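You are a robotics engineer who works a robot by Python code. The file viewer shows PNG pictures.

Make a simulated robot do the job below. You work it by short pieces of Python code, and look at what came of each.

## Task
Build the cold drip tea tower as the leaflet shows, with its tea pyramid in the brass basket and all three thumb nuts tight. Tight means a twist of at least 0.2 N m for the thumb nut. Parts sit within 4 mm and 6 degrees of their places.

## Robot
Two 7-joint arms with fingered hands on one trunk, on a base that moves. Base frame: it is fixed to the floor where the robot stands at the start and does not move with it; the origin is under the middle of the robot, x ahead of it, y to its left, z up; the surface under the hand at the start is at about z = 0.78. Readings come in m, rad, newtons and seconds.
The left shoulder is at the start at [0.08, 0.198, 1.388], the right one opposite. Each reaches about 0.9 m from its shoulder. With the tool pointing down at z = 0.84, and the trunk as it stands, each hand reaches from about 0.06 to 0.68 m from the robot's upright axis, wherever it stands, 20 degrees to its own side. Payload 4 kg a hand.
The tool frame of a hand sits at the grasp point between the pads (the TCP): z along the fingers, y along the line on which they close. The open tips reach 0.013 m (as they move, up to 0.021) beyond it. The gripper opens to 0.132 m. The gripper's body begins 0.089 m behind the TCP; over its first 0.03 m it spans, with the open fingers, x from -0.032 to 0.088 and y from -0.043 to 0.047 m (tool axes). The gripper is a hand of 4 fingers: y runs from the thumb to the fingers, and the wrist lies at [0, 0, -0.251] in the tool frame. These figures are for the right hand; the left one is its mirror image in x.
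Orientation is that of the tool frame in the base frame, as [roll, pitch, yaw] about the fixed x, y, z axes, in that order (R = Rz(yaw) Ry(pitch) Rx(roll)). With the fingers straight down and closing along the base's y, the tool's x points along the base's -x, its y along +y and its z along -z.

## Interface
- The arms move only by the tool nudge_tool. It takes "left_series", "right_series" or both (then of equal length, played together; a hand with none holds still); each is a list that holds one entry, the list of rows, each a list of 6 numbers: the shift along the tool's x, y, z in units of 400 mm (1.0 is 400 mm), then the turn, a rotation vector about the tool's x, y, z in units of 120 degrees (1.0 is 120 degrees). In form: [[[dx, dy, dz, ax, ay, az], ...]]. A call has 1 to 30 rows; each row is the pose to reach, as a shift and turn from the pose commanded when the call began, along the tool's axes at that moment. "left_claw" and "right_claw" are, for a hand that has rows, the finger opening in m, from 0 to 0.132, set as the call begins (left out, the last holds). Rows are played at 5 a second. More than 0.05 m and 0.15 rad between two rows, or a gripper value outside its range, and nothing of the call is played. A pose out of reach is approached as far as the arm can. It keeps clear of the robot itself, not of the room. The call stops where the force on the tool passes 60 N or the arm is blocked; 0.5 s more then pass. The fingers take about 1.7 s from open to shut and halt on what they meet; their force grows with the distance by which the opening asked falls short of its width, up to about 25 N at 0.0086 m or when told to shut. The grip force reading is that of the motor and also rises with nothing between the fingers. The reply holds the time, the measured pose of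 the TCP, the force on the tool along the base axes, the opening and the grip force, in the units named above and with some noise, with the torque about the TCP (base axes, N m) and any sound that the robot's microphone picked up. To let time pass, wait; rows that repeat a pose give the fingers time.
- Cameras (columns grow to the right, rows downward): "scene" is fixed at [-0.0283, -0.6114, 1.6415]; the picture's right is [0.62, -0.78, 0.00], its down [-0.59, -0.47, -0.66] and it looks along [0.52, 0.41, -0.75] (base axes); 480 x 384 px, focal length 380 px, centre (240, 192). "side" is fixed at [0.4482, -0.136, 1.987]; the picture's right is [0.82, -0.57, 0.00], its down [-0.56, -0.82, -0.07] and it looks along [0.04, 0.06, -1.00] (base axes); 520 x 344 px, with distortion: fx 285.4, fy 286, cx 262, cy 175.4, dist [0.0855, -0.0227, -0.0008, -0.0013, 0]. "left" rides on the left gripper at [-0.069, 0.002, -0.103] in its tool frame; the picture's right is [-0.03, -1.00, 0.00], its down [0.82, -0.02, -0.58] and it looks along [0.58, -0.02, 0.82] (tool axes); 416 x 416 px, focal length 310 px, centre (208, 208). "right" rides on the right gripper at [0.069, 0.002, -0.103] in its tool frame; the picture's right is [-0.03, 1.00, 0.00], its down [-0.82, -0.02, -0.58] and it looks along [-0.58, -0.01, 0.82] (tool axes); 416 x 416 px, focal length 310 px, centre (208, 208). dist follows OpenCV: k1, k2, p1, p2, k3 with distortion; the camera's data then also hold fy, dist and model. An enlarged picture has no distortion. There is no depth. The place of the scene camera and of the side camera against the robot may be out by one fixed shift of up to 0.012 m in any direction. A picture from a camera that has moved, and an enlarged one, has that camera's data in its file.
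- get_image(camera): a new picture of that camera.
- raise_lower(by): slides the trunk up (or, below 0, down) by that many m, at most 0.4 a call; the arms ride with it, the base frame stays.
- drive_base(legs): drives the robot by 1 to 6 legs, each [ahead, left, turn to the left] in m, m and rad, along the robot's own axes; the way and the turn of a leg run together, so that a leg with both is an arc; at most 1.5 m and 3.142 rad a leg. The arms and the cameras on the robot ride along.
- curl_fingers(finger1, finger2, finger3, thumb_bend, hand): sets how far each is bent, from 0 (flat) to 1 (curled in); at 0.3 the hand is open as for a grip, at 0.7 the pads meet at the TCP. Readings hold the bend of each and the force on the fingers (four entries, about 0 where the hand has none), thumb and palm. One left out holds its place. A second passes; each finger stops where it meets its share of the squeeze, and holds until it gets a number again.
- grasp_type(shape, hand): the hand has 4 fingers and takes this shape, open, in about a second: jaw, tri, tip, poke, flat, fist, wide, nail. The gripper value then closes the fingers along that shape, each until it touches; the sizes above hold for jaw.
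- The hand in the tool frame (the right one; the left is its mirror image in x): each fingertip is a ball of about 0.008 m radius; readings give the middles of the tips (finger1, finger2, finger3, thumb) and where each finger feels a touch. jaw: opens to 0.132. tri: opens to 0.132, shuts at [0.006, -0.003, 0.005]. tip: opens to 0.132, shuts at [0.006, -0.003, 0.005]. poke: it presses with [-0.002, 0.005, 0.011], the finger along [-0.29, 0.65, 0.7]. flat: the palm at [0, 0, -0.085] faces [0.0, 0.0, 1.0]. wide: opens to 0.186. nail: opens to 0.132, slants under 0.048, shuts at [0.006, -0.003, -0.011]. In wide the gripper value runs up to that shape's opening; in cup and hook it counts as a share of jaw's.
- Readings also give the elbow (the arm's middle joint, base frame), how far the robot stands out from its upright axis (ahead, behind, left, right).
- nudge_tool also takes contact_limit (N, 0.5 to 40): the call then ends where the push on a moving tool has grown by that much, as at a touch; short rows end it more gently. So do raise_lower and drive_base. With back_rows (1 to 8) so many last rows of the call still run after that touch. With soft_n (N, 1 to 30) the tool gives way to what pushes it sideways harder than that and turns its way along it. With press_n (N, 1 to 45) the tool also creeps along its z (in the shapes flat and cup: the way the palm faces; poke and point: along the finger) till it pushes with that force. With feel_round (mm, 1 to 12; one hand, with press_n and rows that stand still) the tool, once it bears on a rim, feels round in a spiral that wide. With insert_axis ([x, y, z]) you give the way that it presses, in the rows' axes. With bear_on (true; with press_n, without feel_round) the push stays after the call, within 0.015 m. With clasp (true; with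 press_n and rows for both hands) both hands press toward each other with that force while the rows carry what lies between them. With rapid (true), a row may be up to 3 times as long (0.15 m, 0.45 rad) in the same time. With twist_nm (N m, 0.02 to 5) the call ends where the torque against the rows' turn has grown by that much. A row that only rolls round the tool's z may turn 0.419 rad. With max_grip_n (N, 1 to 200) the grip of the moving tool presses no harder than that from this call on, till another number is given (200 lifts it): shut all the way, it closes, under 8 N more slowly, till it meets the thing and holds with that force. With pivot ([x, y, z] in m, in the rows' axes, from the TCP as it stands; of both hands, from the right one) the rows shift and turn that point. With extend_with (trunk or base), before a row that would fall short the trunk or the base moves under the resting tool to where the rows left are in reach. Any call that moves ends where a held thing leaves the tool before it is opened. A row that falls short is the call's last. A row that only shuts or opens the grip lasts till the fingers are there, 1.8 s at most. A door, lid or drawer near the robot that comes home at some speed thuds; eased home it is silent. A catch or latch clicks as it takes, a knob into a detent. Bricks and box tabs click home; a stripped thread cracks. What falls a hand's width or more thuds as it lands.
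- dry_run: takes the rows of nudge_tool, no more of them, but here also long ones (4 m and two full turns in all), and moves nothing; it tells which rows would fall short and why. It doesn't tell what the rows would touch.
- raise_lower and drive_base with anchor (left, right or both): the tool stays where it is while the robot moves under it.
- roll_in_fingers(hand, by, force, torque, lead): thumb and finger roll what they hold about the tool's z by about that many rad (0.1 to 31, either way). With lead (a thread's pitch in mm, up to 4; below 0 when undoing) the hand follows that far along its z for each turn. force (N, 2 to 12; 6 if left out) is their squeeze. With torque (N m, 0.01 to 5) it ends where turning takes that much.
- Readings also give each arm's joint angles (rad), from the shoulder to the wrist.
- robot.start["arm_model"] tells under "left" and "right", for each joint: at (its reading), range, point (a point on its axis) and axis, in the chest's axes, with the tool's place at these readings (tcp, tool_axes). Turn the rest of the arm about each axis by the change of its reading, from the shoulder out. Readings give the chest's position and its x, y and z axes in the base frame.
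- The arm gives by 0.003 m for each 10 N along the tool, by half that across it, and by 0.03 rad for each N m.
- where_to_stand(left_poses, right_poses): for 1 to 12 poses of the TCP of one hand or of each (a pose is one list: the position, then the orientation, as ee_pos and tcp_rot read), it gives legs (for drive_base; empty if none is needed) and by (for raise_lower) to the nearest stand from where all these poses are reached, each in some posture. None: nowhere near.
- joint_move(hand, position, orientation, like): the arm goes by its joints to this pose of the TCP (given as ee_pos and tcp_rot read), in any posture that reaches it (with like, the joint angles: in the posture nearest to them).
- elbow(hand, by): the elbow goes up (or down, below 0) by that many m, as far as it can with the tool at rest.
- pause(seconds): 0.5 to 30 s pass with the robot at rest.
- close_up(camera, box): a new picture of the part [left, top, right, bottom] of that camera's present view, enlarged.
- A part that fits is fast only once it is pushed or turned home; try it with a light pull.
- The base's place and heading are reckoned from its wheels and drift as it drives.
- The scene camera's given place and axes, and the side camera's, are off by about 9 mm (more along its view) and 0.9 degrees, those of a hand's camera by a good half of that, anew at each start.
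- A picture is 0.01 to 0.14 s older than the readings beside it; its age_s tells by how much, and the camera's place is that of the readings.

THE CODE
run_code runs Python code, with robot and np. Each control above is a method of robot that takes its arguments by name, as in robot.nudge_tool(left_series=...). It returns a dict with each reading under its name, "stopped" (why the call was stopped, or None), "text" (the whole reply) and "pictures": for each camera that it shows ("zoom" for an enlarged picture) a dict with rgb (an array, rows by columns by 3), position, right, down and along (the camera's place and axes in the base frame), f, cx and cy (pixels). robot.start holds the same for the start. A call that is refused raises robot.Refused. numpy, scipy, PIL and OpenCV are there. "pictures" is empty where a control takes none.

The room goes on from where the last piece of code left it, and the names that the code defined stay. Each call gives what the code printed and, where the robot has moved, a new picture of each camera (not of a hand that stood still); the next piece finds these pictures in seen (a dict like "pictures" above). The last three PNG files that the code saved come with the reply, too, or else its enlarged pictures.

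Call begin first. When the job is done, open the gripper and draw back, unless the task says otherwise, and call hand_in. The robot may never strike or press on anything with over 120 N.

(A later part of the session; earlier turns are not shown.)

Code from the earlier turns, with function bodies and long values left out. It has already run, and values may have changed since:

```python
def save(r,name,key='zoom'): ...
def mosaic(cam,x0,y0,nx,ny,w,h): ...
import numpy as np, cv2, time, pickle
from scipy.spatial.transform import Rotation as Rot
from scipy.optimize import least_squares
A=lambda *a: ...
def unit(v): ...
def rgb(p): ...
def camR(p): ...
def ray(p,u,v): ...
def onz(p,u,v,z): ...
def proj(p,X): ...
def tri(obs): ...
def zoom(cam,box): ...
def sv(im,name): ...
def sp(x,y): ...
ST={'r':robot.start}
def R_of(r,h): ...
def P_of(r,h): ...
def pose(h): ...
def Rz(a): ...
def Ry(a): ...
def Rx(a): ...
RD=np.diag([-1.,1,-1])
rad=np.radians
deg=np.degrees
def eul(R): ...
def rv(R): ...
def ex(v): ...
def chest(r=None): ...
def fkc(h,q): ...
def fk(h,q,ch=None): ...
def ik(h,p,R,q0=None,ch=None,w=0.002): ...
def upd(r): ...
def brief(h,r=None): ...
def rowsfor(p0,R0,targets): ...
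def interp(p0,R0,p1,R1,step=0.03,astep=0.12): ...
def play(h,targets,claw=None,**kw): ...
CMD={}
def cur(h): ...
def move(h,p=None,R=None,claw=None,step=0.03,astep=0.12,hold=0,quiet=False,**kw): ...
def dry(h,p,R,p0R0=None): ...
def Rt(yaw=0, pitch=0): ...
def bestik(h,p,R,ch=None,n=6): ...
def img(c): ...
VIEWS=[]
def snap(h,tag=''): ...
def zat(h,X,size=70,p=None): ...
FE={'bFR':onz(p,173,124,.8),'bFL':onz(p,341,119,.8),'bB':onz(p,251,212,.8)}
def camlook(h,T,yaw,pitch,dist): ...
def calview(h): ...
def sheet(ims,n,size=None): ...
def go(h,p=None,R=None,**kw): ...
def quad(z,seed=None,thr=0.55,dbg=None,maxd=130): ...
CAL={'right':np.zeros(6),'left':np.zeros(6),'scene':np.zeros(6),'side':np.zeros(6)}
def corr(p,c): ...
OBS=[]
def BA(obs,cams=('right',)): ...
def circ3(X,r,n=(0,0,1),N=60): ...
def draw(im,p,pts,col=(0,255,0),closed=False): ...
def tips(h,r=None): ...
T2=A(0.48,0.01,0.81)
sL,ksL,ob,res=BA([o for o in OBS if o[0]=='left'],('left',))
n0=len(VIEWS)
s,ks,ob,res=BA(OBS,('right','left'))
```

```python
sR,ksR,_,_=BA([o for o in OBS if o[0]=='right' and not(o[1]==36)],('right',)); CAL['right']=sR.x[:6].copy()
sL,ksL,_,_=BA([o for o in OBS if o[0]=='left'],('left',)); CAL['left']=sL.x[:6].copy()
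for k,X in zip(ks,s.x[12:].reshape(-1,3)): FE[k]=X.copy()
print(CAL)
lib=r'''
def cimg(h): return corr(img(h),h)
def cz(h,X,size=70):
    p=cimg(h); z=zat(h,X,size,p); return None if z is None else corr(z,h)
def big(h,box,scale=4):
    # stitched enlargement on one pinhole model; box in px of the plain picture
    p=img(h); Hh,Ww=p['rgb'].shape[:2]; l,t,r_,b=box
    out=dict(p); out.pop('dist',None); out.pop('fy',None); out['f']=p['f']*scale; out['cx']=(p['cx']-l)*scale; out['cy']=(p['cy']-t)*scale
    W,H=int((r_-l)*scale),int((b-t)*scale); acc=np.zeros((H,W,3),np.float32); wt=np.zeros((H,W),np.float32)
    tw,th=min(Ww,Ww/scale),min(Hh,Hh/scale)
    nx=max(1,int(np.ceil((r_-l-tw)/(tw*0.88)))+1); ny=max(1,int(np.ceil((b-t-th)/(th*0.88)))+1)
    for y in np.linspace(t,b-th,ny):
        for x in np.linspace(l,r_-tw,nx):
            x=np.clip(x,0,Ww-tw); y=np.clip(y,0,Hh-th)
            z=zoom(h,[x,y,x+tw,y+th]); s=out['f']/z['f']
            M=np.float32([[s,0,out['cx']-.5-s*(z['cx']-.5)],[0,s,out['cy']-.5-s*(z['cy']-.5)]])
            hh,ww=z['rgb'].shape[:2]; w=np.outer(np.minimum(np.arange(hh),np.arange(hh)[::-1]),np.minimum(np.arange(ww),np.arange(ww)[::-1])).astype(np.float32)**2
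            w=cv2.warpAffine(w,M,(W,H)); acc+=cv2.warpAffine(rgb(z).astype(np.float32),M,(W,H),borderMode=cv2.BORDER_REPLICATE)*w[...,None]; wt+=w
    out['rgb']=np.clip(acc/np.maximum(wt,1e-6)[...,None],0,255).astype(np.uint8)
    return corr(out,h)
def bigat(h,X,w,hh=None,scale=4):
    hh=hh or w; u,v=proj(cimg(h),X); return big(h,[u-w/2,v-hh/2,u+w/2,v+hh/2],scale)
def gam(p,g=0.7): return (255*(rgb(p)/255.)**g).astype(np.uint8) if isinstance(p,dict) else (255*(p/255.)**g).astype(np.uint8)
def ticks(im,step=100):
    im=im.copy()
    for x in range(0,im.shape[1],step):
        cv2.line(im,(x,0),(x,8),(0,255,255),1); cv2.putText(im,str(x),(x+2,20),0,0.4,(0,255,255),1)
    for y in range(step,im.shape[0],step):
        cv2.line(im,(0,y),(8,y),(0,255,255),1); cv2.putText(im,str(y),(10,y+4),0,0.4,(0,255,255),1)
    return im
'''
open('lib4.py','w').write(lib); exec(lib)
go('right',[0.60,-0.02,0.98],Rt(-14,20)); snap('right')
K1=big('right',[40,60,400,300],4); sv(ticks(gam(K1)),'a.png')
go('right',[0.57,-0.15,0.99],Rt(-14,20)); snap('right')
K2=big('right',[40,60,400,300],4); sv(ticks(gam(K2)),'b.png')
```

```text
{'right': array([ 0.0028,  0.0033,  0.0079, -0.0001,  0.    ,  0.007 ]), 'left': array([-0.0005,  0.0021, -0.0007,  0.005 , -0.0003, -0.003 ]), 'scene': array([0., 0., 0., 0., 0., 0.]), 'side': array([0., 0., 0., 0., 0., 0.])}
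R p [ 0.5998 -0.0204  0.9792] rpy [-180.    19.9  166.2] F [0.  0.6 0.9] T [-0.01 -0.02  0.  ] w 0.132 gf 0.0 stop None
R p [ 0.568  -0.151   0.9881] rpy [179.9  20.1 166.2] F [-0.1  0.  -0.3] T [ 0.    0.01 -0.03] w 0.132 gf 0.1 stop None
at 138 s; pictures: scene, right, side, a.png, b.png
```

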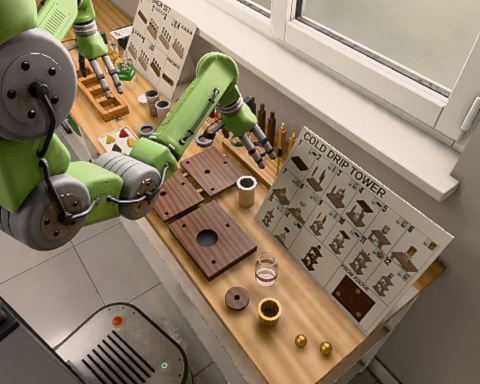

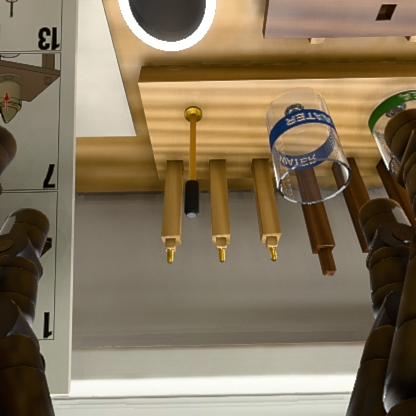

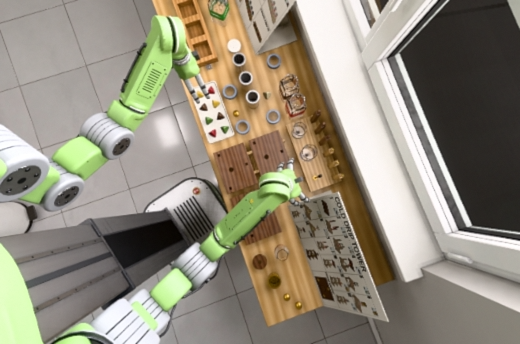

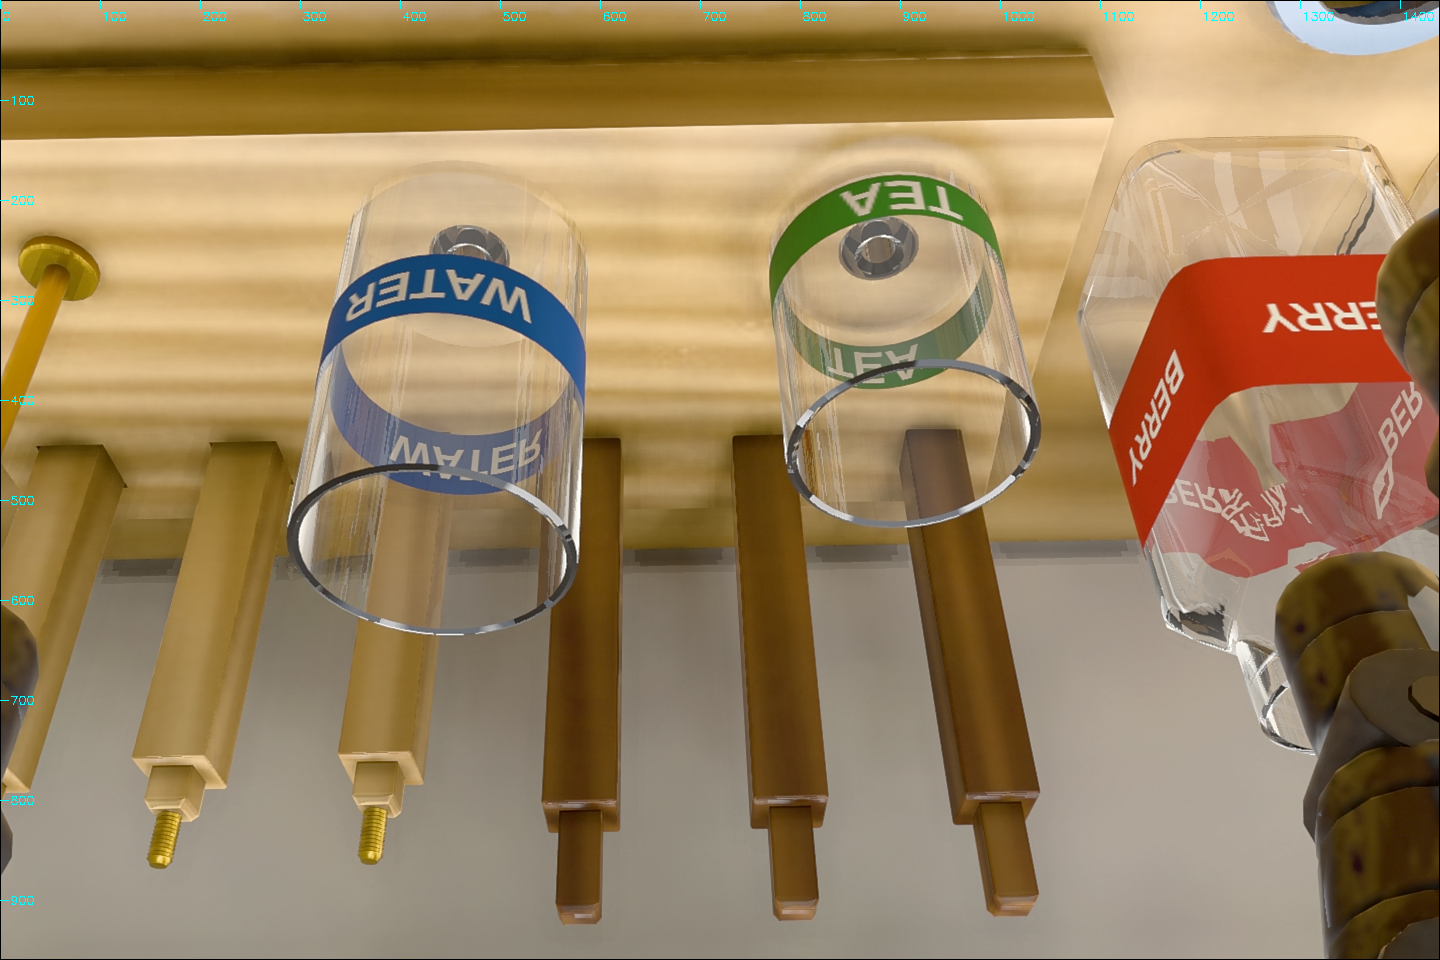

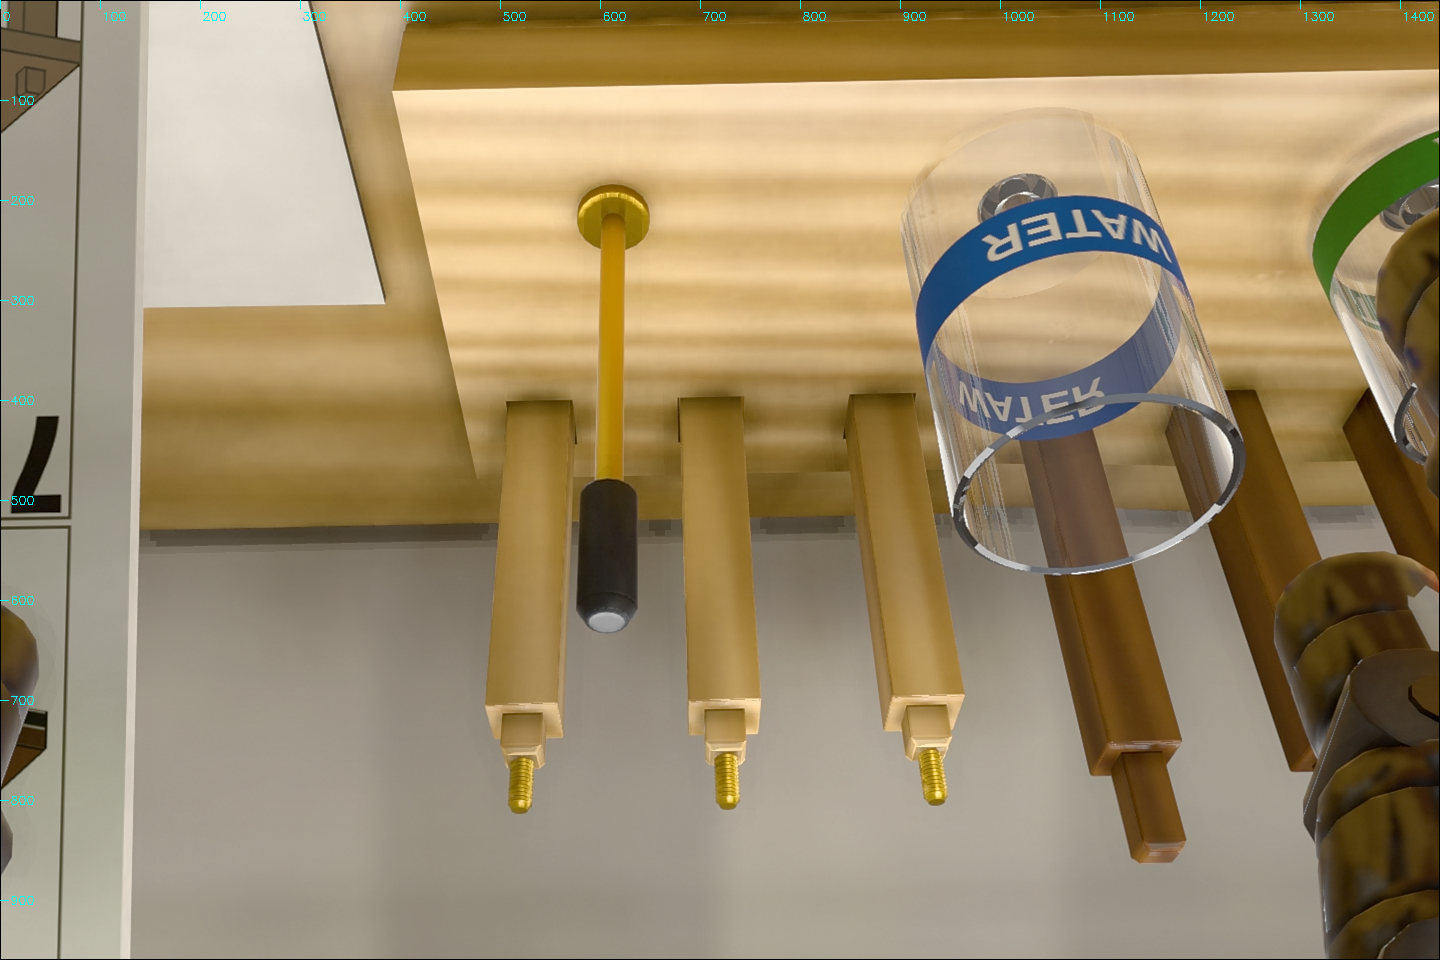

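```python
U=A(np.cos(rad(-14.3)),np.sin(rad(-14.3)),0); V=A(-U[1],U[0],0); Z=A(0,0,1)
def uv(X): X=A(X); return A(X@U,X@V,X[2])
for n,a,b in [('L2top',(160,860),(728,802)),('L1top',(371,857),(936,798)),('D3top',(579,914),(1158,852)),('D3sh a',(542,800),(1103,743)),('D3sh b',(619,798),(1181,741)),('L1sh a',(339,753),(890,697)),('L1sh b',(411,751),(964,694)),('L2sh a',(132,757),(688,701)),('L2sh b',(206,755),(761,699)),('L2base a',(210,442),(678,398)),('L2base b',(277,441),(743,396)),('D2base b',(801,434),(1256,390)),('collar',(58,272),(613,219)),('bluerim',(433,550),(1099,484)),('bluehole',(469,255),(1017,203))]:
    X,e=tri([(K1,*a),(K2,*b)]); print(n,X,uv(X),e)
# finger geometry from the view with 0.039 opening
v=VIEWS[12]; pc=corr(v['pic'],'right')
for px in [(335,131),(268,137),(318,227),(75,143),(80,234),(17,309),(362,308)]:
    o,d=ray(pc,*px); o=v['R'].T@(o-v['p']); d=v['R'].T@d
    print(px,[ (o+d*(x-o[0])/d[0]).round(4) for x in (0.027,0.018,-0.009)])
Ssd=big('side',[250,60,420,300],5); Sc=big('scene',[150,40,470,260],4)
sv(ticks(rgb(Ssd)),'a.png'); sv(ticks(rgb(Sc)),'b.png')
```

```text
L2top [ 0.749  -0.1827  0.9326] [0.7709 0.008  0.9326] [0.0003, 0.0003]
L1top [ 0.7621 -0.1341  0.9326] [0.7716 0.0583 0.9326] [0.0001, 0.0001]
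D3top [ 0.7748 -0.0855  0.9475] [0.772  0.1085 0.9475] [0.0001, 0.0001]
D3sh a [ 0.7666 -0.0928  0.9216] [0.7657 0.0994 0.9216] [0.0003, 0.0003]
D3sh b [ 0.7703 -0.0747  0.9219] [0.7649 0.1179 0.9219] [0.0003, 0.0003]
L1sh a [ 0.7528 -0.1412  0.9084] [0.7643 0.0491 0.9084] [0.0002, 0.0002]
L1sh b [ 0.7558 -0.1234  0.9089] [0.7629 0.0671 0.9089] [0.0001, 0.0001]
L2sh a [ 0.7388 -0.1894  0.9092] [ 0.7627 -0.0011  0.9092] [0.0002, 0.0002]
L2sh b [ 0.7434 -0.172   0.909 ] [0.7628 0.017  0.909 ] [0.0002, 0.0002]
L2base a [ 0.7379 -0.19    0.8078] [ 0.762  -0.0018  0.8078] [0.0002, 0.0002]
L2base b [ 0.7434 -0.1716  0.8071] [0.7628 0.0173 0.8071] [0.0, 0.0]
D2base b [ 0.7862 -0.0248  0.8047] [0.7679 0.1702 0.8047] [0.0001, 0.0001]
collar [ 0.6698 -0.1882  0.8104] [ 0.6956 -0.0169  0.8104] [0.0002, 0.0002]
bluerim [ 0.6928 -0.0899  0.8997] [0.6935 0.084  0.8997] [0.0001, 0.0001]
bluehole [ 0.695  -0.0909  0.8076] [0.6959 0.0836 0.8076] [0.0001, 0.0001]
(335, 131) [array([ 0.027 ,  0.0419, -0.0126]), array([0.018 , 0.0512, 0.0096]), array([-0.009 ,  0.0791,  0.0762])]
(268, 137) [array([ 0.027 ,  0.0219, -0.0155]), array([0.018 , 0.0261, 0.006 ]), array([-0.009 ,  0.0386,  0.0704])]
(318, 227) [array([ 0.027 ,  0.0241, -0.0565]), array([ 0.018 ,  0.0289, -0.0455]), array([-0.009 ,  0.0431, -0.0126])]
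(75, 143) [array([ 0.027 , -0.0337, -0.0155]), array([ 0.018 , -0.0437,  0.006 ]), array([-0.009 , -0.0738,  0.0704])]
(80, 234) [array([ 0.027 , -0.0184, -0.0567]), array([ 0.018 , -0.0245, -0.0457]), array([-0.009 , -0.0428, -0.013 ])]
(17, 309) [array([ 0.027 , -0.0218, -0.0725]), array([ 0.018 , -0.0288, -0.0656]), array([-0.009 , -0.0498, -0.045 ])]
(362, 308) [array([ 0.027 ,  0.0249, -0.0736]), array([ 0.018 ,  0.0299, -0.067 ]), array([-0.009 ,  0.0448, -0.0473])]
at 138 s; pictures: a.png, b.png
```

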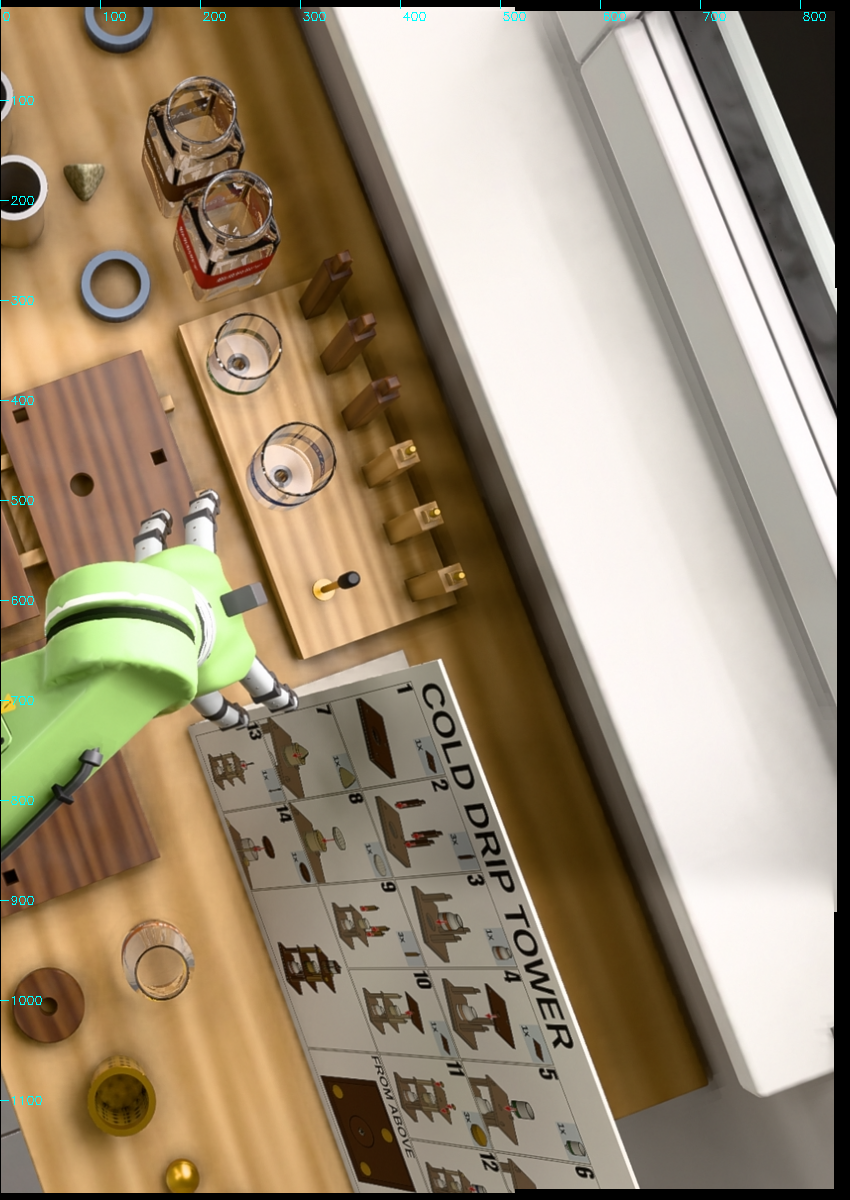

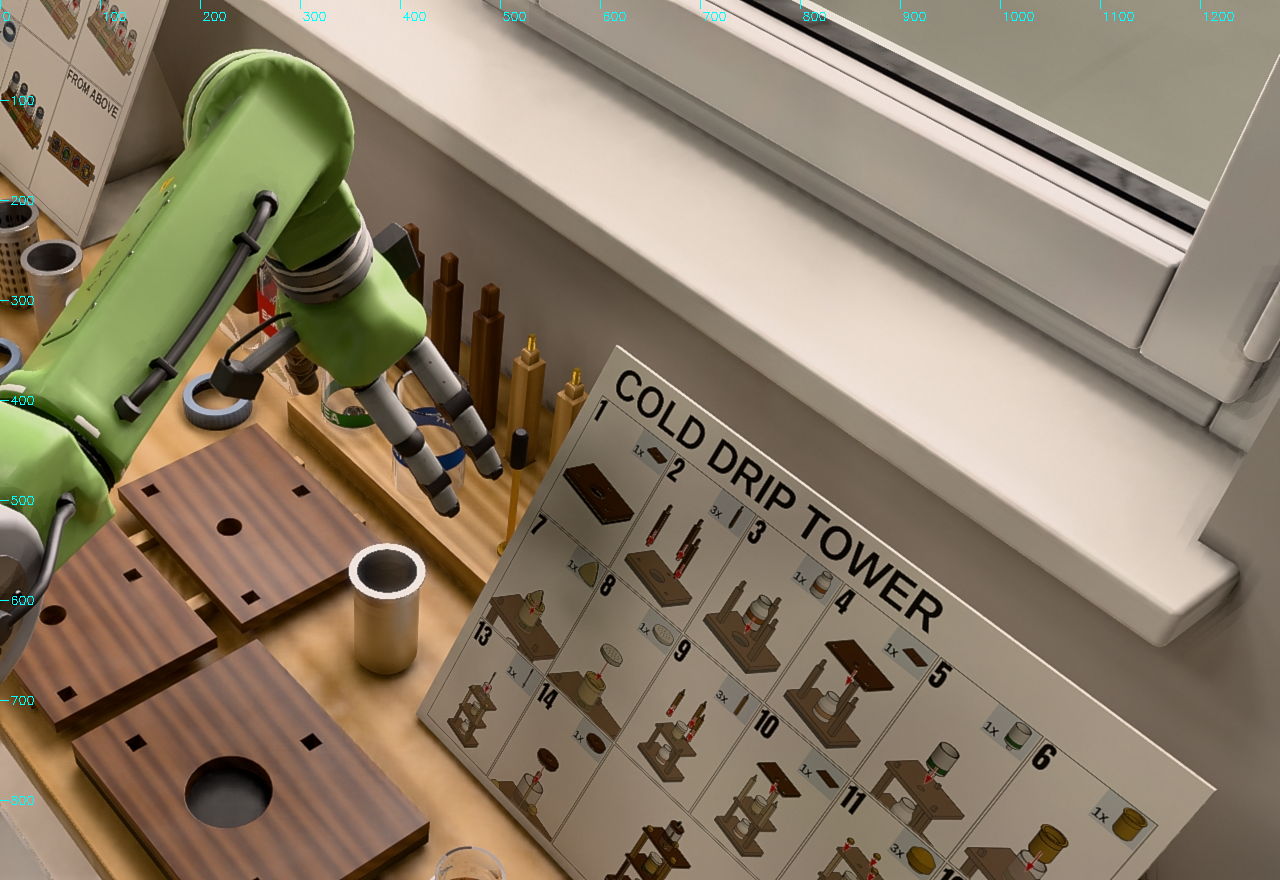

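```python
PT=dict(FE); PT.update(L2=A(0.749,-0.1827,0.9326),L1=A(0.7621,-0.1341,0.9326),D3=A(0.7748,-0.0855,0.9475),collar=A(0.6698,-0.1882,0.8104))
oS={'bFL':(136,742),'bB':(311,741),'s1FR':(67,694),'s1B':(133,575),'s2FL':(150,490),'s2FR':(250,597),'s2B':(301,490),'D3':(490,287),'L1':(532,337),'L2':(576,371)}
oD={'s2FL':(22,414),'s2B':(158,456),'bFR':(11,877),'D3':(394,382),'L1':(413,448),'L2':(437,512),'collar':(323,589)}
for cam,pic,ob in [('scene',Sc,oS),('side',Ssd,oD)]:
    f=lambda c: np.r_[np.concatenate([proj(corr(pic,c),PT[k])-A(px) for k,px in ob.items()]),c[:3]/0.01,c[3:]/0.015]
    s_=least_squares(f,np.zeros(6),x_scale=0.01); CAL[cam]=s_.x; print(cam,s_.x,f(s_.x)[:-6].round(1))
Sc=corr(Sc,'scene'); Ssd=corr(Ssd,'side')
for n,a,b in [('sill',(1168,612),(762,1093)),('leafTL',(617,346),(441,659)),('leafBL',(417,716),(189,727)),('needle top',(519,433),(350,578)),('D2',(449,257),(370,320)),('baseBR',(428,823),(160,856)),('s2BL',(257,423),(140,351))]:
    X,e=tri([(Sc,*a),(Ssd,*b)]); print(n,X,uv(X),e)
for n,px in [('D1top',(1012,906)),('D2top',(796,910)),('D3top',(579,914))]: print(n,uv(onz(K1,*px,0.9475)))
def onu(p,u,v,uu):
    o,d=ray(p,u,v); return o+d*(uu-o@U)/(d@U)
for n,px in [('D1a',(961,795)),('D1b',(1040,792)),('D2a',(749,797)),('D2b',(828,796)),('D3a',(542,800)),('D3b',(619,798)),('D3 back a',(546,832)),('D3 back b',(619,831))]: print(n,uv(onz(K1,*px,0.9215)))
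for n,px in [('ten a',(774,806)),('ten b',(813,805))]: print(n,uv(onz(K1,*px,0.9215)))
for n,px in [('D1',(347,256)),('D2',(370,320)),('D3',(394,382))]: print(n,uv(onz(Ssd,*px,0.9475)))
print('L3',uv(onz(K2,520,807,0.9326)),uv(onz(Ssd,462,575,0.9326)))
print('green rim',uv(tri([(K1,913,443),(Ssd,249,346)])[0]),'green hole',uv(onz(K1,878,250,0.8075)))
print('berry',uv(onz(Ssd,237,204,0.92)))
```

```text
scene [-0.0099 -0.0047 -0.0076  0.0069 -0.0008 -0.0053] [ 0.4  0.4 -1.1  0.2  0.8 -0.7 -0.5  0.1  0.3  0.1 -0.2 -0.  -0.5  1.   0.4  0.3 -0.1 -1.   0.4 -0.3]
side [-0.0063 -0.0092  0.0049 -0.0024  0.0011  0.0048] [-1.2  1.6  0.7  0.9 -1.  -1.5 -0.2 -0.7  0.4  0.2  0.3 -0.3  0.9 -0.1]
sill [ 0.6712 -0.6058  1.0322] [ 0.8    -0.4212  1.0322] [0.0007, 0.0007]
leafTL [ 0.6614 -0.2563  1.0463] [ 0.7042 -0.085   1.0463] [0.0003, 0.0003]
leafBL [ 0.5148 -0.2195  0.784 ] [ 0.5531 -0.0855  0.784 ] [0.0002, 0.0002]
needle top [ 0.6684 -0.1867  0.9295] [ 0.6938 -0.0158  0.9295] [0.0007, 0.0007]
D2 [ 0.7867 -0.038   0.9475] [0.7717 0.1575 0.9475] [0.0005, 0.0005]
baseBR [ 0.4339 -0.2896  0.8072] [ 0.4919 -0.1734  0.8072] [0.0004, 0.0004]
s2BL [0.66   0.0606 0.8084] [0.6246 0.2217 0.8084] [0.0008, 0.0008]
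D1top [0.7722 0.2089 0.9475]
D2top [0.7719 0.1588 0.9475]
D3top [0.7716 0.1085 0.9475]
D1a [0.7674 0.2001 0.9215]
D1b [0.7667 0.2188 0.9215]
D2a [0.766  0.149  0.9215]
D2b [0.7664 0.168  0.9215]
D3a [0.7652 0.0994 0.9215]
D3b [0.765  0.1179 0.9215]
D3 back a [0.784  0.0984 0.9215]
D3 back b [0.7844 0.1168 0.9215]
ten a [0.7714 0.1553 0.9215]
ten b [0.7713 0.1648 0.9215]
D1 [0.7737 0.2079 0.9475]
D2 [0.7721 0.1572 0.9475]
D3 [0.7719 0.108  0.9475]
L3 [ 0.7719 -0.0425  0.9326] [ 0.7708 -0.0421  0.9326]
green rim [0.6976 0.1843 0.8704] green hole [0.6977 0.1842 0.8075]
berry [0.718  0.2805 0.92  ]
at 138 s; pictures: none, as the robot has not moved
```

```python
go('right',[0.45,-0.30,1.0],Rt(-14,0))
B1=big('scene',[0,100,300,384],3); B2=big('side',[110,130,290,300],5)
sv(ticks(gam(B1)),'a.png'); sv(ticks(gam(B2)),'b.png')
```

```text
R p [ 0.4474 -0.3018  0.9984] rpy [180.    0.2 166.1] F [ 0.  -0.7  0.2] T [-0.01  0.02 -0.02] w 0.132 gf 0.0 stop None
at 140 s; pictures: scene, right, side, a.png, b.png
```

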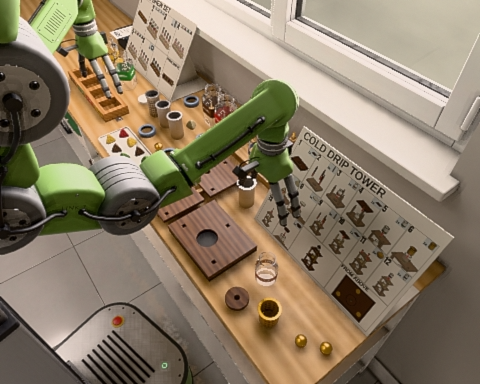

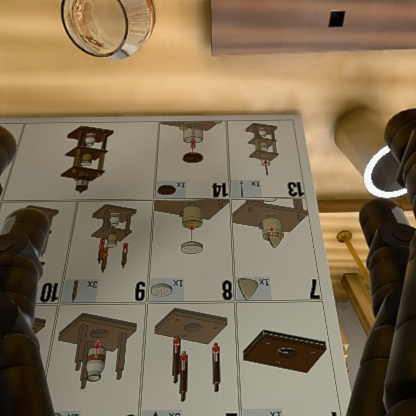

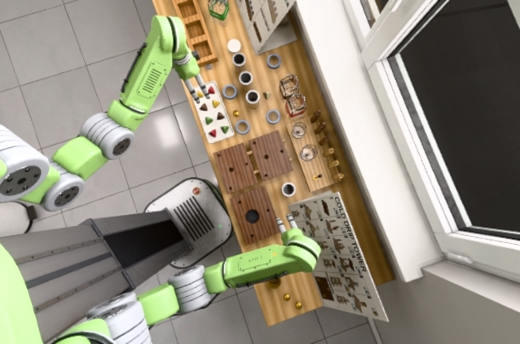

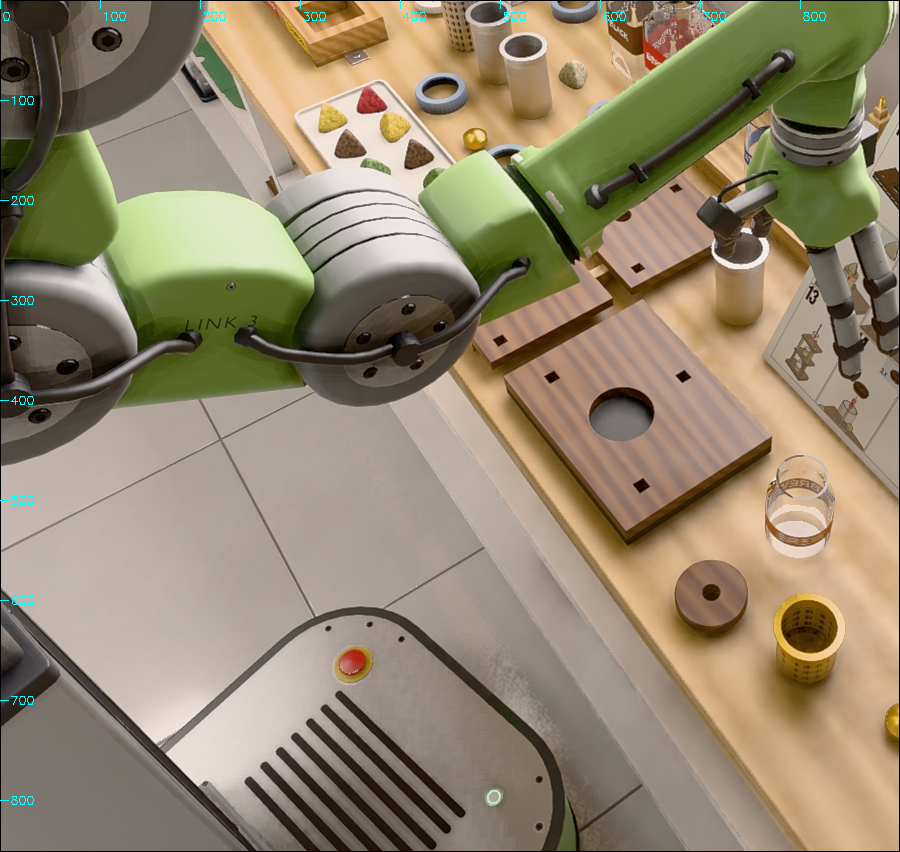

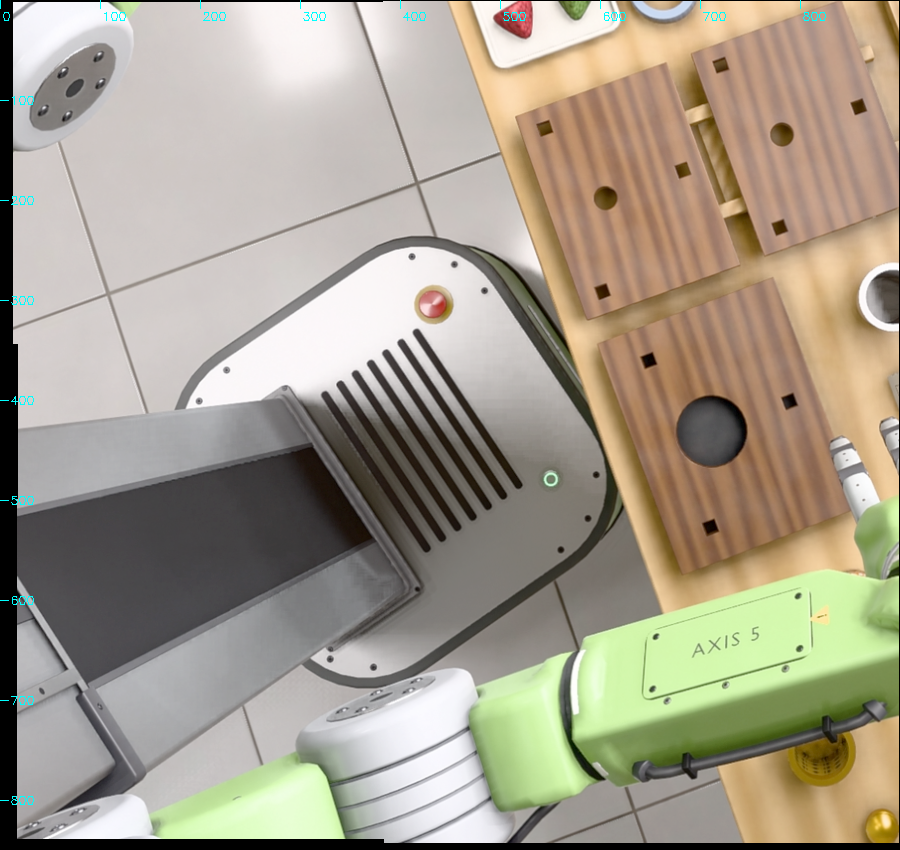

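```python
lib=r'''
RW0=Rz(rad(14.3)); TW={'R':RW0.copy(),'t':np.zeros(3)}
def R_of(r,h): return TW['R']@Rot.from_euler('xyz',r[h+'_tcp_rot']).as_matrix()
def P_of(r,h): return TW['R']@np.array(r[h+'_ee_pos'],float)+TW['t']
def chest(r=None):
    r=r or ST['r']; return TW['R']@A(r['chest position'])+TW['t'],TW['R']@np.array(r['chest axes'],float).T
def Fw(h,r=None,mean=False):
    r=r or ST['r']; return TW['R']@A(r[h+('_mean force' if mean else '_ft_force')])
def Tq(h,r=None):
    r=r or ST['r']; return TW['R']@A(r[h+'_ft_torque'])
def corr(p,c):
    Rw,tw=(RW0,np.zeros(3)) if c in('scene','side') else (TW['R'],TW['t'])
    c=CAL[c]
    U_,_,Vt=np.linalg.svd(camR(p)); R=U_@Vt; n=dict(p); n['position']=Rw@(A(p['position'])+R@c[:3])+tw; R=Rw@R@ex(c[3:6]); n['right'],n['down'],n['along']=R.T; return n
def toW(p):
    n=dict(p); n['position']=RW0@p['position']; n['right'],n['down'],n['along']=(RW0@camR(p)).T; return n
def ypr(R):
    # yaw,pitch,roll(deg) with R = Rz(yaw) Ry(-pitch) Rx(roll) RD
    e=deg(eul(R@RD.T)); return A(e[2],-e[1],e[0]).round(2)
def brief(h,r=None):
    r=r or ST['r']
    print(h[0].upper(),'p',P_of(r,h),'ypr',ypr(R_of(r,h)),'F',Fw(h,r).round(1),'T',Tq(h,r).round(2),'w',r[h+'_grip_width'],'gf',r[h+'_finger_force'],'' if not r.get('stopped') else 'STOP '+r['stopped'])
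    for k in r:
        if ('sound' in k or 'hear' in k or 'micro' in k) and r[k] and r is not ST['r']: print('   ',k,r[k])
def jmove(h,p,R,like=None):
    a=dict(hand=h,position=[float(x) for x in TW['R'].T@(A(p)-TW['t'])],orientation=[float(x) for x in eul(TW['R'].T@R)])
    if like is not None: a['like']=[float(x) for x in like]
    r=upd(robot.joint_move(**a)); CMD[h]=None; brief(h,r); return r
def trunk(by,**kw):
    r=upd(robot.raise_lower(by=float(by),**kw)); CMD.clear(); print('chest',chest()[0],r['stopped']); return r
def drive(legs,**kw):
    r=upd(robot.drive_base(legs=[[float(x) for x in l] for l in legs],**kw)); CMD.clear(); print('odo',r['robot x, y, heading'],r['stopped']); return r
def holes(h,keys=None,seedfix=None):
    p=cimg(h); out=[]
    for k in keys or FE:
        u,v=proj(p,FE[k])
        if not(12<u<p['rgb'].shape[1]-12 and 12<v<p['rgb'].shape[0]-12): continue
        z=corr(zat(h,FE[k],70,p),h); o=quad(z,proj(z,FE[k]))
        if o is not None: out.append((k,z,o[0],onz(z,*o[0],FE[k][2])))
    return out
def fit2d(src,dst):
    src=A(src)[:,:2]; dst=A(dst)[:,:2]; a=src-src.mean(0); b=dst-dst.mean(0)
    th=np.arctan2((a[:,0]*b[:,1]-a[:,1]*b[:,0]).sum(),(a*b).sum()); R=Rz(th); t=np.r_[dst.mean(0)-R[:2,:2]@src.mean(0),0]
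    return R,t,th,(src@R[:2,:2].T+t[:2]-dst)
def applyfix(R,t):
    TW['t']=R@TW['t']+t; TW['R']=R@TW['R']; CMD.clear()
'''
open('lib5.py','w').write(lib); exec(lib)
FE={k:RW0@X for k,X in FE.items()}; PT={k:RW0@X for k,X in PT.items()}
K1,K2,Sc,Ssd=map(toW,(K1,K2,Sc,Ssd)); CMD.clear()
print(FE)
r=drive([[0,0,rad(-14.3)-0.004]]); brief('left'); brief('right'); print(chest())
go('right',[0.40,-0.10,0.98],Rt(0,0))
H=holes('right'); 
for k,z,c,X in H: print(k,X-FE[k])
go('right',[0.40,-0.33,0.98],Rt(0,0))
go('left',[0.42,0.08,1.0],Rt(180,0))
H2=holes('left'); 
for k,z,c,X in H2: print(k,X-FE[k])
```

```text
{'bFR': array([ 0.3725, -0.1454,  0.8095]), 'bFL': array([ 0.3718, -0.0023,  0.8089]), 'bB': array([ 0.4676, -0.0732,  0.8094]), 's1FR': array([0.3557, 0.0636, 0.8091]), 's1FL': array([0.3573, 0.2069, 0.8084]), 's1B': array([0.4521, 0.1348, 0.8083]), 's2FL': array([0.5117, 0.2058, 0.8084]), 's2FR': array([0.51  , 0.0624, 0.8093]), 's2B': array([0.607 , 0.1333, 0.8083])}
odo [0.0002, -0.001, -0.25] None
L p [0.4826 0.3326 1.0291] ypr [170.01   0.23  -0.15] F [-0.1 -0.2  1.2] T [ 0.03 -0.    0.02] w 0.1308 gf 0.0 
R p [ 0.4461 -0.3006  0.997 ] ypr [-13.98   0.11   0.15] F [-0.   0.2  0.4] T [0.   0.   0.02] w 0.132 gf 0.1 
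(array([0.0036, 0.0014, 1.4324]), array([[ 1.    ,  0.001 ,  0.0018],
       [-0.001 ,  1.    ,  0.001 ],
       [-0.0018, -0.001 ,  1.    ]]))
R p [ 0.4009 -0.1005  0.9838] ypr [ 0.23 -0.   -0.55] F [ 0.  -0.1  0.1] T [-0.01 -0.04  0.01] w 0.132 gf 0.0 
bFR [-0.0001  0.0007  0.    ]
bFL [-0.0006  0.0017  0.    ]
bB [0.0004 0.0014 0.    ]
s2FR [0.0007 0.0029 0.    ]
R p [ 0.3994 -0.3302  0.9802] ypr [ 0.06 -0.    0.03] F [ 0.7 -0.3  0.2] T [ 0.01 -0.01  0.01] w 0.132 gf 0.1 
L p [0.4199 0.0812 1.003 ] ypr [179.98  -0.34   0.21] F [ 0.1 -0.5  0.4] T [-0.01 -0.02  0.  ] w 0.1308 gf 0.1 
bFL [0.0008 0.0007 0.    ]
bB [0.0011 0.0009 0.    ]
s2FR [0.0008 0.0013 0.    ]
at 149 s; pictures: scene, right, left, side, 595_zoom.png, 596_zoom.png, 597_zoom.png
```

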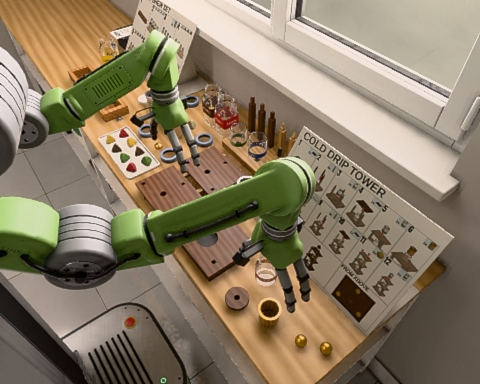

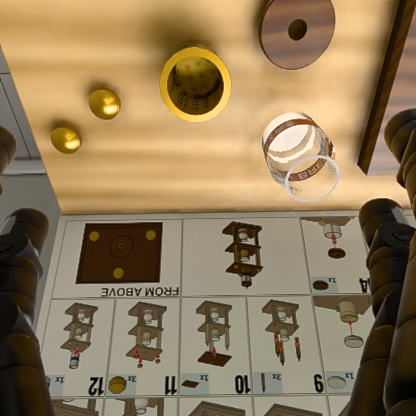

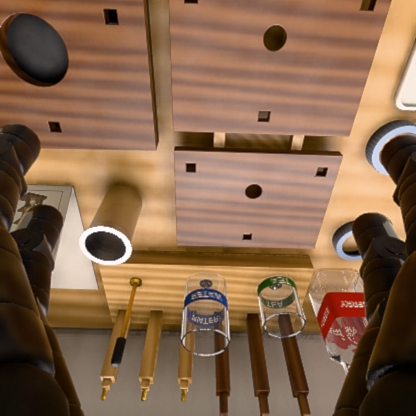

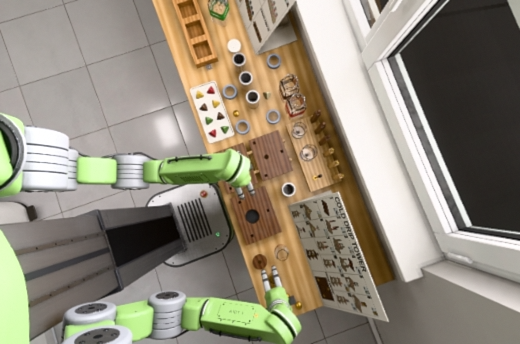

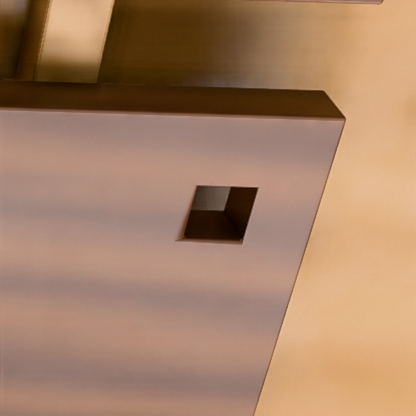

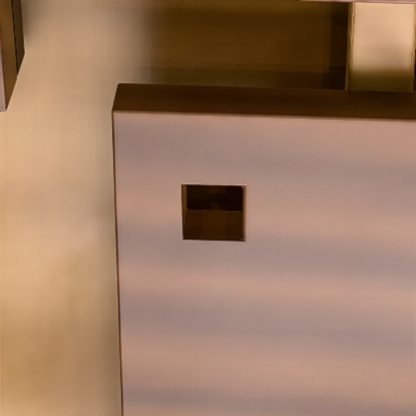

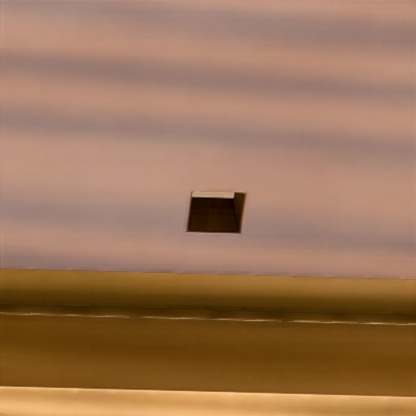

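```python
applyfix(np.eye(3),A(-0.0003,-0.001,0))
lib=r'''
SX={'right':1,'left':-1}
def RC(h,yaw=0,pitch=0,roll=0):
    R=Rz(rad(yaw))@Ry(-rad(pitch))@Rx(rad(roll))@RD
    return R if h=='right' else R@Rz(np.pi)
def GP(h): return A(0.018*SX[h],0,0.005)
def fine(h,tol=0.0003,atol=0.002,n=3,**kw):
    tp,tR=cur(h)
    for i in range(n):
        pm,Rm=pose(h); dp=tp-pm; dr=rv(tR@Rm.T)
        if np.linalg.norm(dp)<tol and np.linalg.norm(dr)<atol: break
        row=[float(x) for x in np.r_[tR.T@dp/0.4,tR.T@dr/(2*np.pi/3)]]
        r=upd(robot.nudge_tool(**{h+'_series':[[row,row]]},**kw))
        if r['stopped']: CMD[h]=None; print(r['stopped']); return r
    CMD[h]=(tp,tR)
def yprc(h,R=None):
    R=pose(h)[1] if R is None else R
    return ypr(R if h=='right' else R@Rz(np.pi))
'''
open('lib6.py','w').write(lib); exec(lib)
DP={'D1':A(0.7745,0.209,0.9215),'D2':A(0.774,0.1585,0.9215),'D3':A(0.7735,0.1082,0.9215)}
for zc in [1.43,1.35,1.28]:
    ch=(A(0.003,0,zc),np.eye(3))
    for pt in [30,35,40]:
        o=[]
        for k,X in list(DP.items())+[('L1',A(0.772,0.058,0.909)),('L3',A(0.772,-0.042,0.909))]:
            R=RC('left',0,pt); q,e=ik('left',X-0.008*Z-R@GP('left'),R,None,ch); o.append(round(e,4))
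        print(zc,pt,o)
    for yaw in [0,-90]:
        for k in ['bB','bFR','bFL']:
            R=RC('left',yaw,35); q,e=ik('left',FE[k]+0.13*Z-R@GP('left'),R,None,ch); print('   ',yaw,k,round(e,4),q.round(2),fk('left',q,ch)[2][[2,3,5]].round(2).tolist())
```

```text
1.43 30 [0.0104, 0.0029, 0.0048, 0.0166, 0.0415]
1.43 35 [0.0105, 0.0004, 0.0003, 0.0058, 0.0318]
1.43 40 [0.0128, 0.0006, 0.0002, 0.0004, 0.0236]
    0 bB 0.0 [-0.82 -0.23  0.67  1.35  2.21  1.63  1.9 ] [[0.06, 0.23, 1.27], [0.13, 0.15, 1.13], [0.34, -0.07, 1.16]]
    0 bFR 0.0 [-1.14 -0.2   0.66  1.33  2.02  1.82  2.09] [[0.07, 0.23, 1.27], [0.11, 0.13, 1.13], [0.24, -0.15, 1.16]]
    0 bFL 0.0001 [-0.9  -0.62  0.69  1.72  2.16  1.68  1.95] [[0.02, 0.27, 1.29], [0.05, 0.24, 1.13], [0.24, -0.0, 1.16]]
    -90 bB 0.0415 [-0.39  0.36 -0.21  1.8   2.84  2.17 -0.24] [[0.14, 0.18, 1.27], [0.19, 0.15, 1.11], [0.47, 0.04, 1.19]]
    -90 bFR 0.0375 [-0.69  0.21 -0.21  1.98  2.84  2.    0.13] [[0.11, 0.18, 1.27], [0.14, 0.15, 1.1], [0.36, -0.04, 1.19]]
    -90 bFL 0.0268 [-0.26  0.04 -0.2   2.15  2.84  2.31 -0.41] [[0.09, 0.2, 1.26], [0.1, 0.19, 1.09], [0.38, 0.12, 1.18]]
1.35 30 [0.0001, 0.0001, 0.0001, 0.0002, 0.0137]
1.35 35 [0.0001, 0.0001, 0.0001, 0.0001, 0.0022]
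1.35 40 [0.0001, 0.0001, 0.0001, 0.0001, 0.0003]
    0 bB 0.0 [-0.82 -0.24  0.79  1.45  2.1   1.9   1.68] [[0.05, 0.23, 1.19], [0.14, 0.14, 1.06], [0.34, -0.07, 1.16]]
    0 bFR 0.0 [-1.14 -0.22  0.79  1.43  1.88  2.09  1.84] [[0.07, 0.23, 1.19], [0.12, 0.12, 1.06], [0.24, -0.15, 1.16]]
    0 bFL 0.0 [-0.9  -0.62  0.79  1.87  2.02  1.99  1.69] [[0.02, 0.27, 1.21], [0.06, 0.22, 1.05], [0.24, -0.0, 1.16]]
    -90 bB 0.008 [-0.35  0.39 -0.19  1.92  2.84  2.35 -0.28] [[0.14, 0.18, 1.19], [0.21, 0.15, 1.04], [0.47, 0.06, 1.17]]
    -90 bFR 0.0052 [-0.64  0.24 -0.17  2.1   2.84  2.2   0.05] [[0.11, 0.17, 1.19], [0.15, 0.15, 1.02], [0.37, -0.02, 1.16]]
    -90 bFL 0.0002 [-0.23 -0.29  0.49  1.93  2.84  2.42 -0.42] [[0.03, 0.21, 1.19], [0.1, 0.19, 1.03], [0.37, 0.13, 1.16]]
1.28 30 [0.0001, 0.0001, 0.0001, 0.0001, 0.0004]
1.28 35 [0.0001, 0.0001, 0.0001, 0.0001, 0.0002]
1.28 40 [0.0001, 0.0001, 0.0001, 0.0001, 0.0001]
    0 bB 0.0 [-0.82 -0.21  0.91  1.48  1.96  2.15  1.47] [[0.06, 0.22, 1.12], [0.15, 0.12, 1.01], [0.34, -0.07, 1.16]]
    0 bFR 0.0 [-1.14 -0.2   0.93  1.44  1.71  2.34  1.59] [[0.07, 0.23, 1.12], [0.13, 0.1, 1.02], [0.24, -0.15, 1.16]]
    0 bFL 0.0 [-0.9  -0.6   0.94  1.91  1.83  2.29  1.42] [[0.02, 0.27, 1.14], [0.08, 0.2, 0.99], [0.24, -0.0, 1.16]]
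    -90 bB 0.0001 [-0.35 -0.05  0.83  1.37  2.84  2.39 -0.29] [[0.07, 0.2, 1.11], [0.21, 0.15, 1.02], [0.47, 0.06, 1.16]]
    -90 bFR 0.0 [-0.63 -0.26  0.94  1.52  2.84  2.23  0.04] [[0.05, 0.22, 1.12], [0.16, 0.14, 1.01], [0.37, -0.01, 1.16]]
    -90 bFL 0.0 [-0.23 -0.59  1.14  1.62  2.79  2.51 -0.46] [[-0.01, 0.22, 1.14], [0.11, 0.19, 1.02], [0.37, 0.13, 1.16]]
at 149 s; pictures: none, as the robot has not moved
```

```python
go('right',[0.45,-0.34,1.05],Rt(0,0))
trunk(-0.08)
h='left'
go(h,[0.50,0.18,0.99],RC(h,0,20))
upd(robot.grasp_type(shape='jaw',hand=h))
R=RC(h,0,35); G=DP['D1']-0.008*Z
pg=G-R@GP(h)
go(h,pg-0.05*R[:,2]+0.01*Z,R,claw=0.028); fine(h); brief(h); print(ST['r']['left_joint angles'],chest()[0])
lib=r'''
def box3(c,w,z0,z1,yaw=0):
    q=np.array([[1,1,0],[1,-1,0],[-1,-1,0],[-1,1,0]])*A(w if np.ndim(w) else [w,w]).tolist().__add__([0])/2
    q=q@Rz(rad(yaw)).T; c=A(c[0],c[1],0)
    a=q+c+z0*Z; b=q+c+z1*Z
    return [np.r_[a,a[:1]],np.r_[b,b[:1]]]+[np.array([a[i],b[i]]) for i in range(4)]
def over(p,polys,col=(0,255,0),im=None,g=0.7):
    im=gam(p,g).copy() if im is None else im
    for q in polys: draw(im,p,q,col)
    return im
'''
open('lib7.py','w').write(lib); exec(lib)
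Q=big(h,[110,0,330,260],4)
pol=[]
for k,X in DP.items(): pol+=box3(X,0.018,0.8065,0.9215,-0.5)+box3(X,0.010,0.9215,0.9475,-0.5)
pol+=[circ3(X,0.008,X-Q['position']) for X in tips(h)]
sv(ticks(over(Q,pol)),'a.png')
```

```text
R p [ 0.4527 -0.3407  1.0533] ypr [ 0.06 -0.    0.03] F [-0.4 -0.1  1.3] T [-0.04  0.02 -0.03] w 0.132 gf 0.1 
chest [ 0.0022 -0.0018  1.3506] None
L p [0.5005 0.1811 0.9898] ypr [179.92 -19.6   -0.21] F [-0.4  0.2 -0.6] T [ 0.01 -0.03 -0.03] w 0.1308 gf 0.1 
L p [0.7588 0.2101 0.9786] ypr [179.86 -34.95  -0.03] F [-0.2 -0.4 -0.3] T [-0.02 -0.04  0.  ] w 0.021 gf 0.1 
L p [0.7565 0.2092 0.9784] ypr [179.86 -34.84   0.03] F [ 0.5 -0.6 -0.4] T [ 0.02 -0.03  0.02] w 0.0271 gf 0.2 
[0.024, 0.459, 0.452, 0.974, 2.712, 1.518, 1.103] [ 0.0033 -0.0015  1.3499]
at 160 s; pictures: scene, right, left, side, a.png
```

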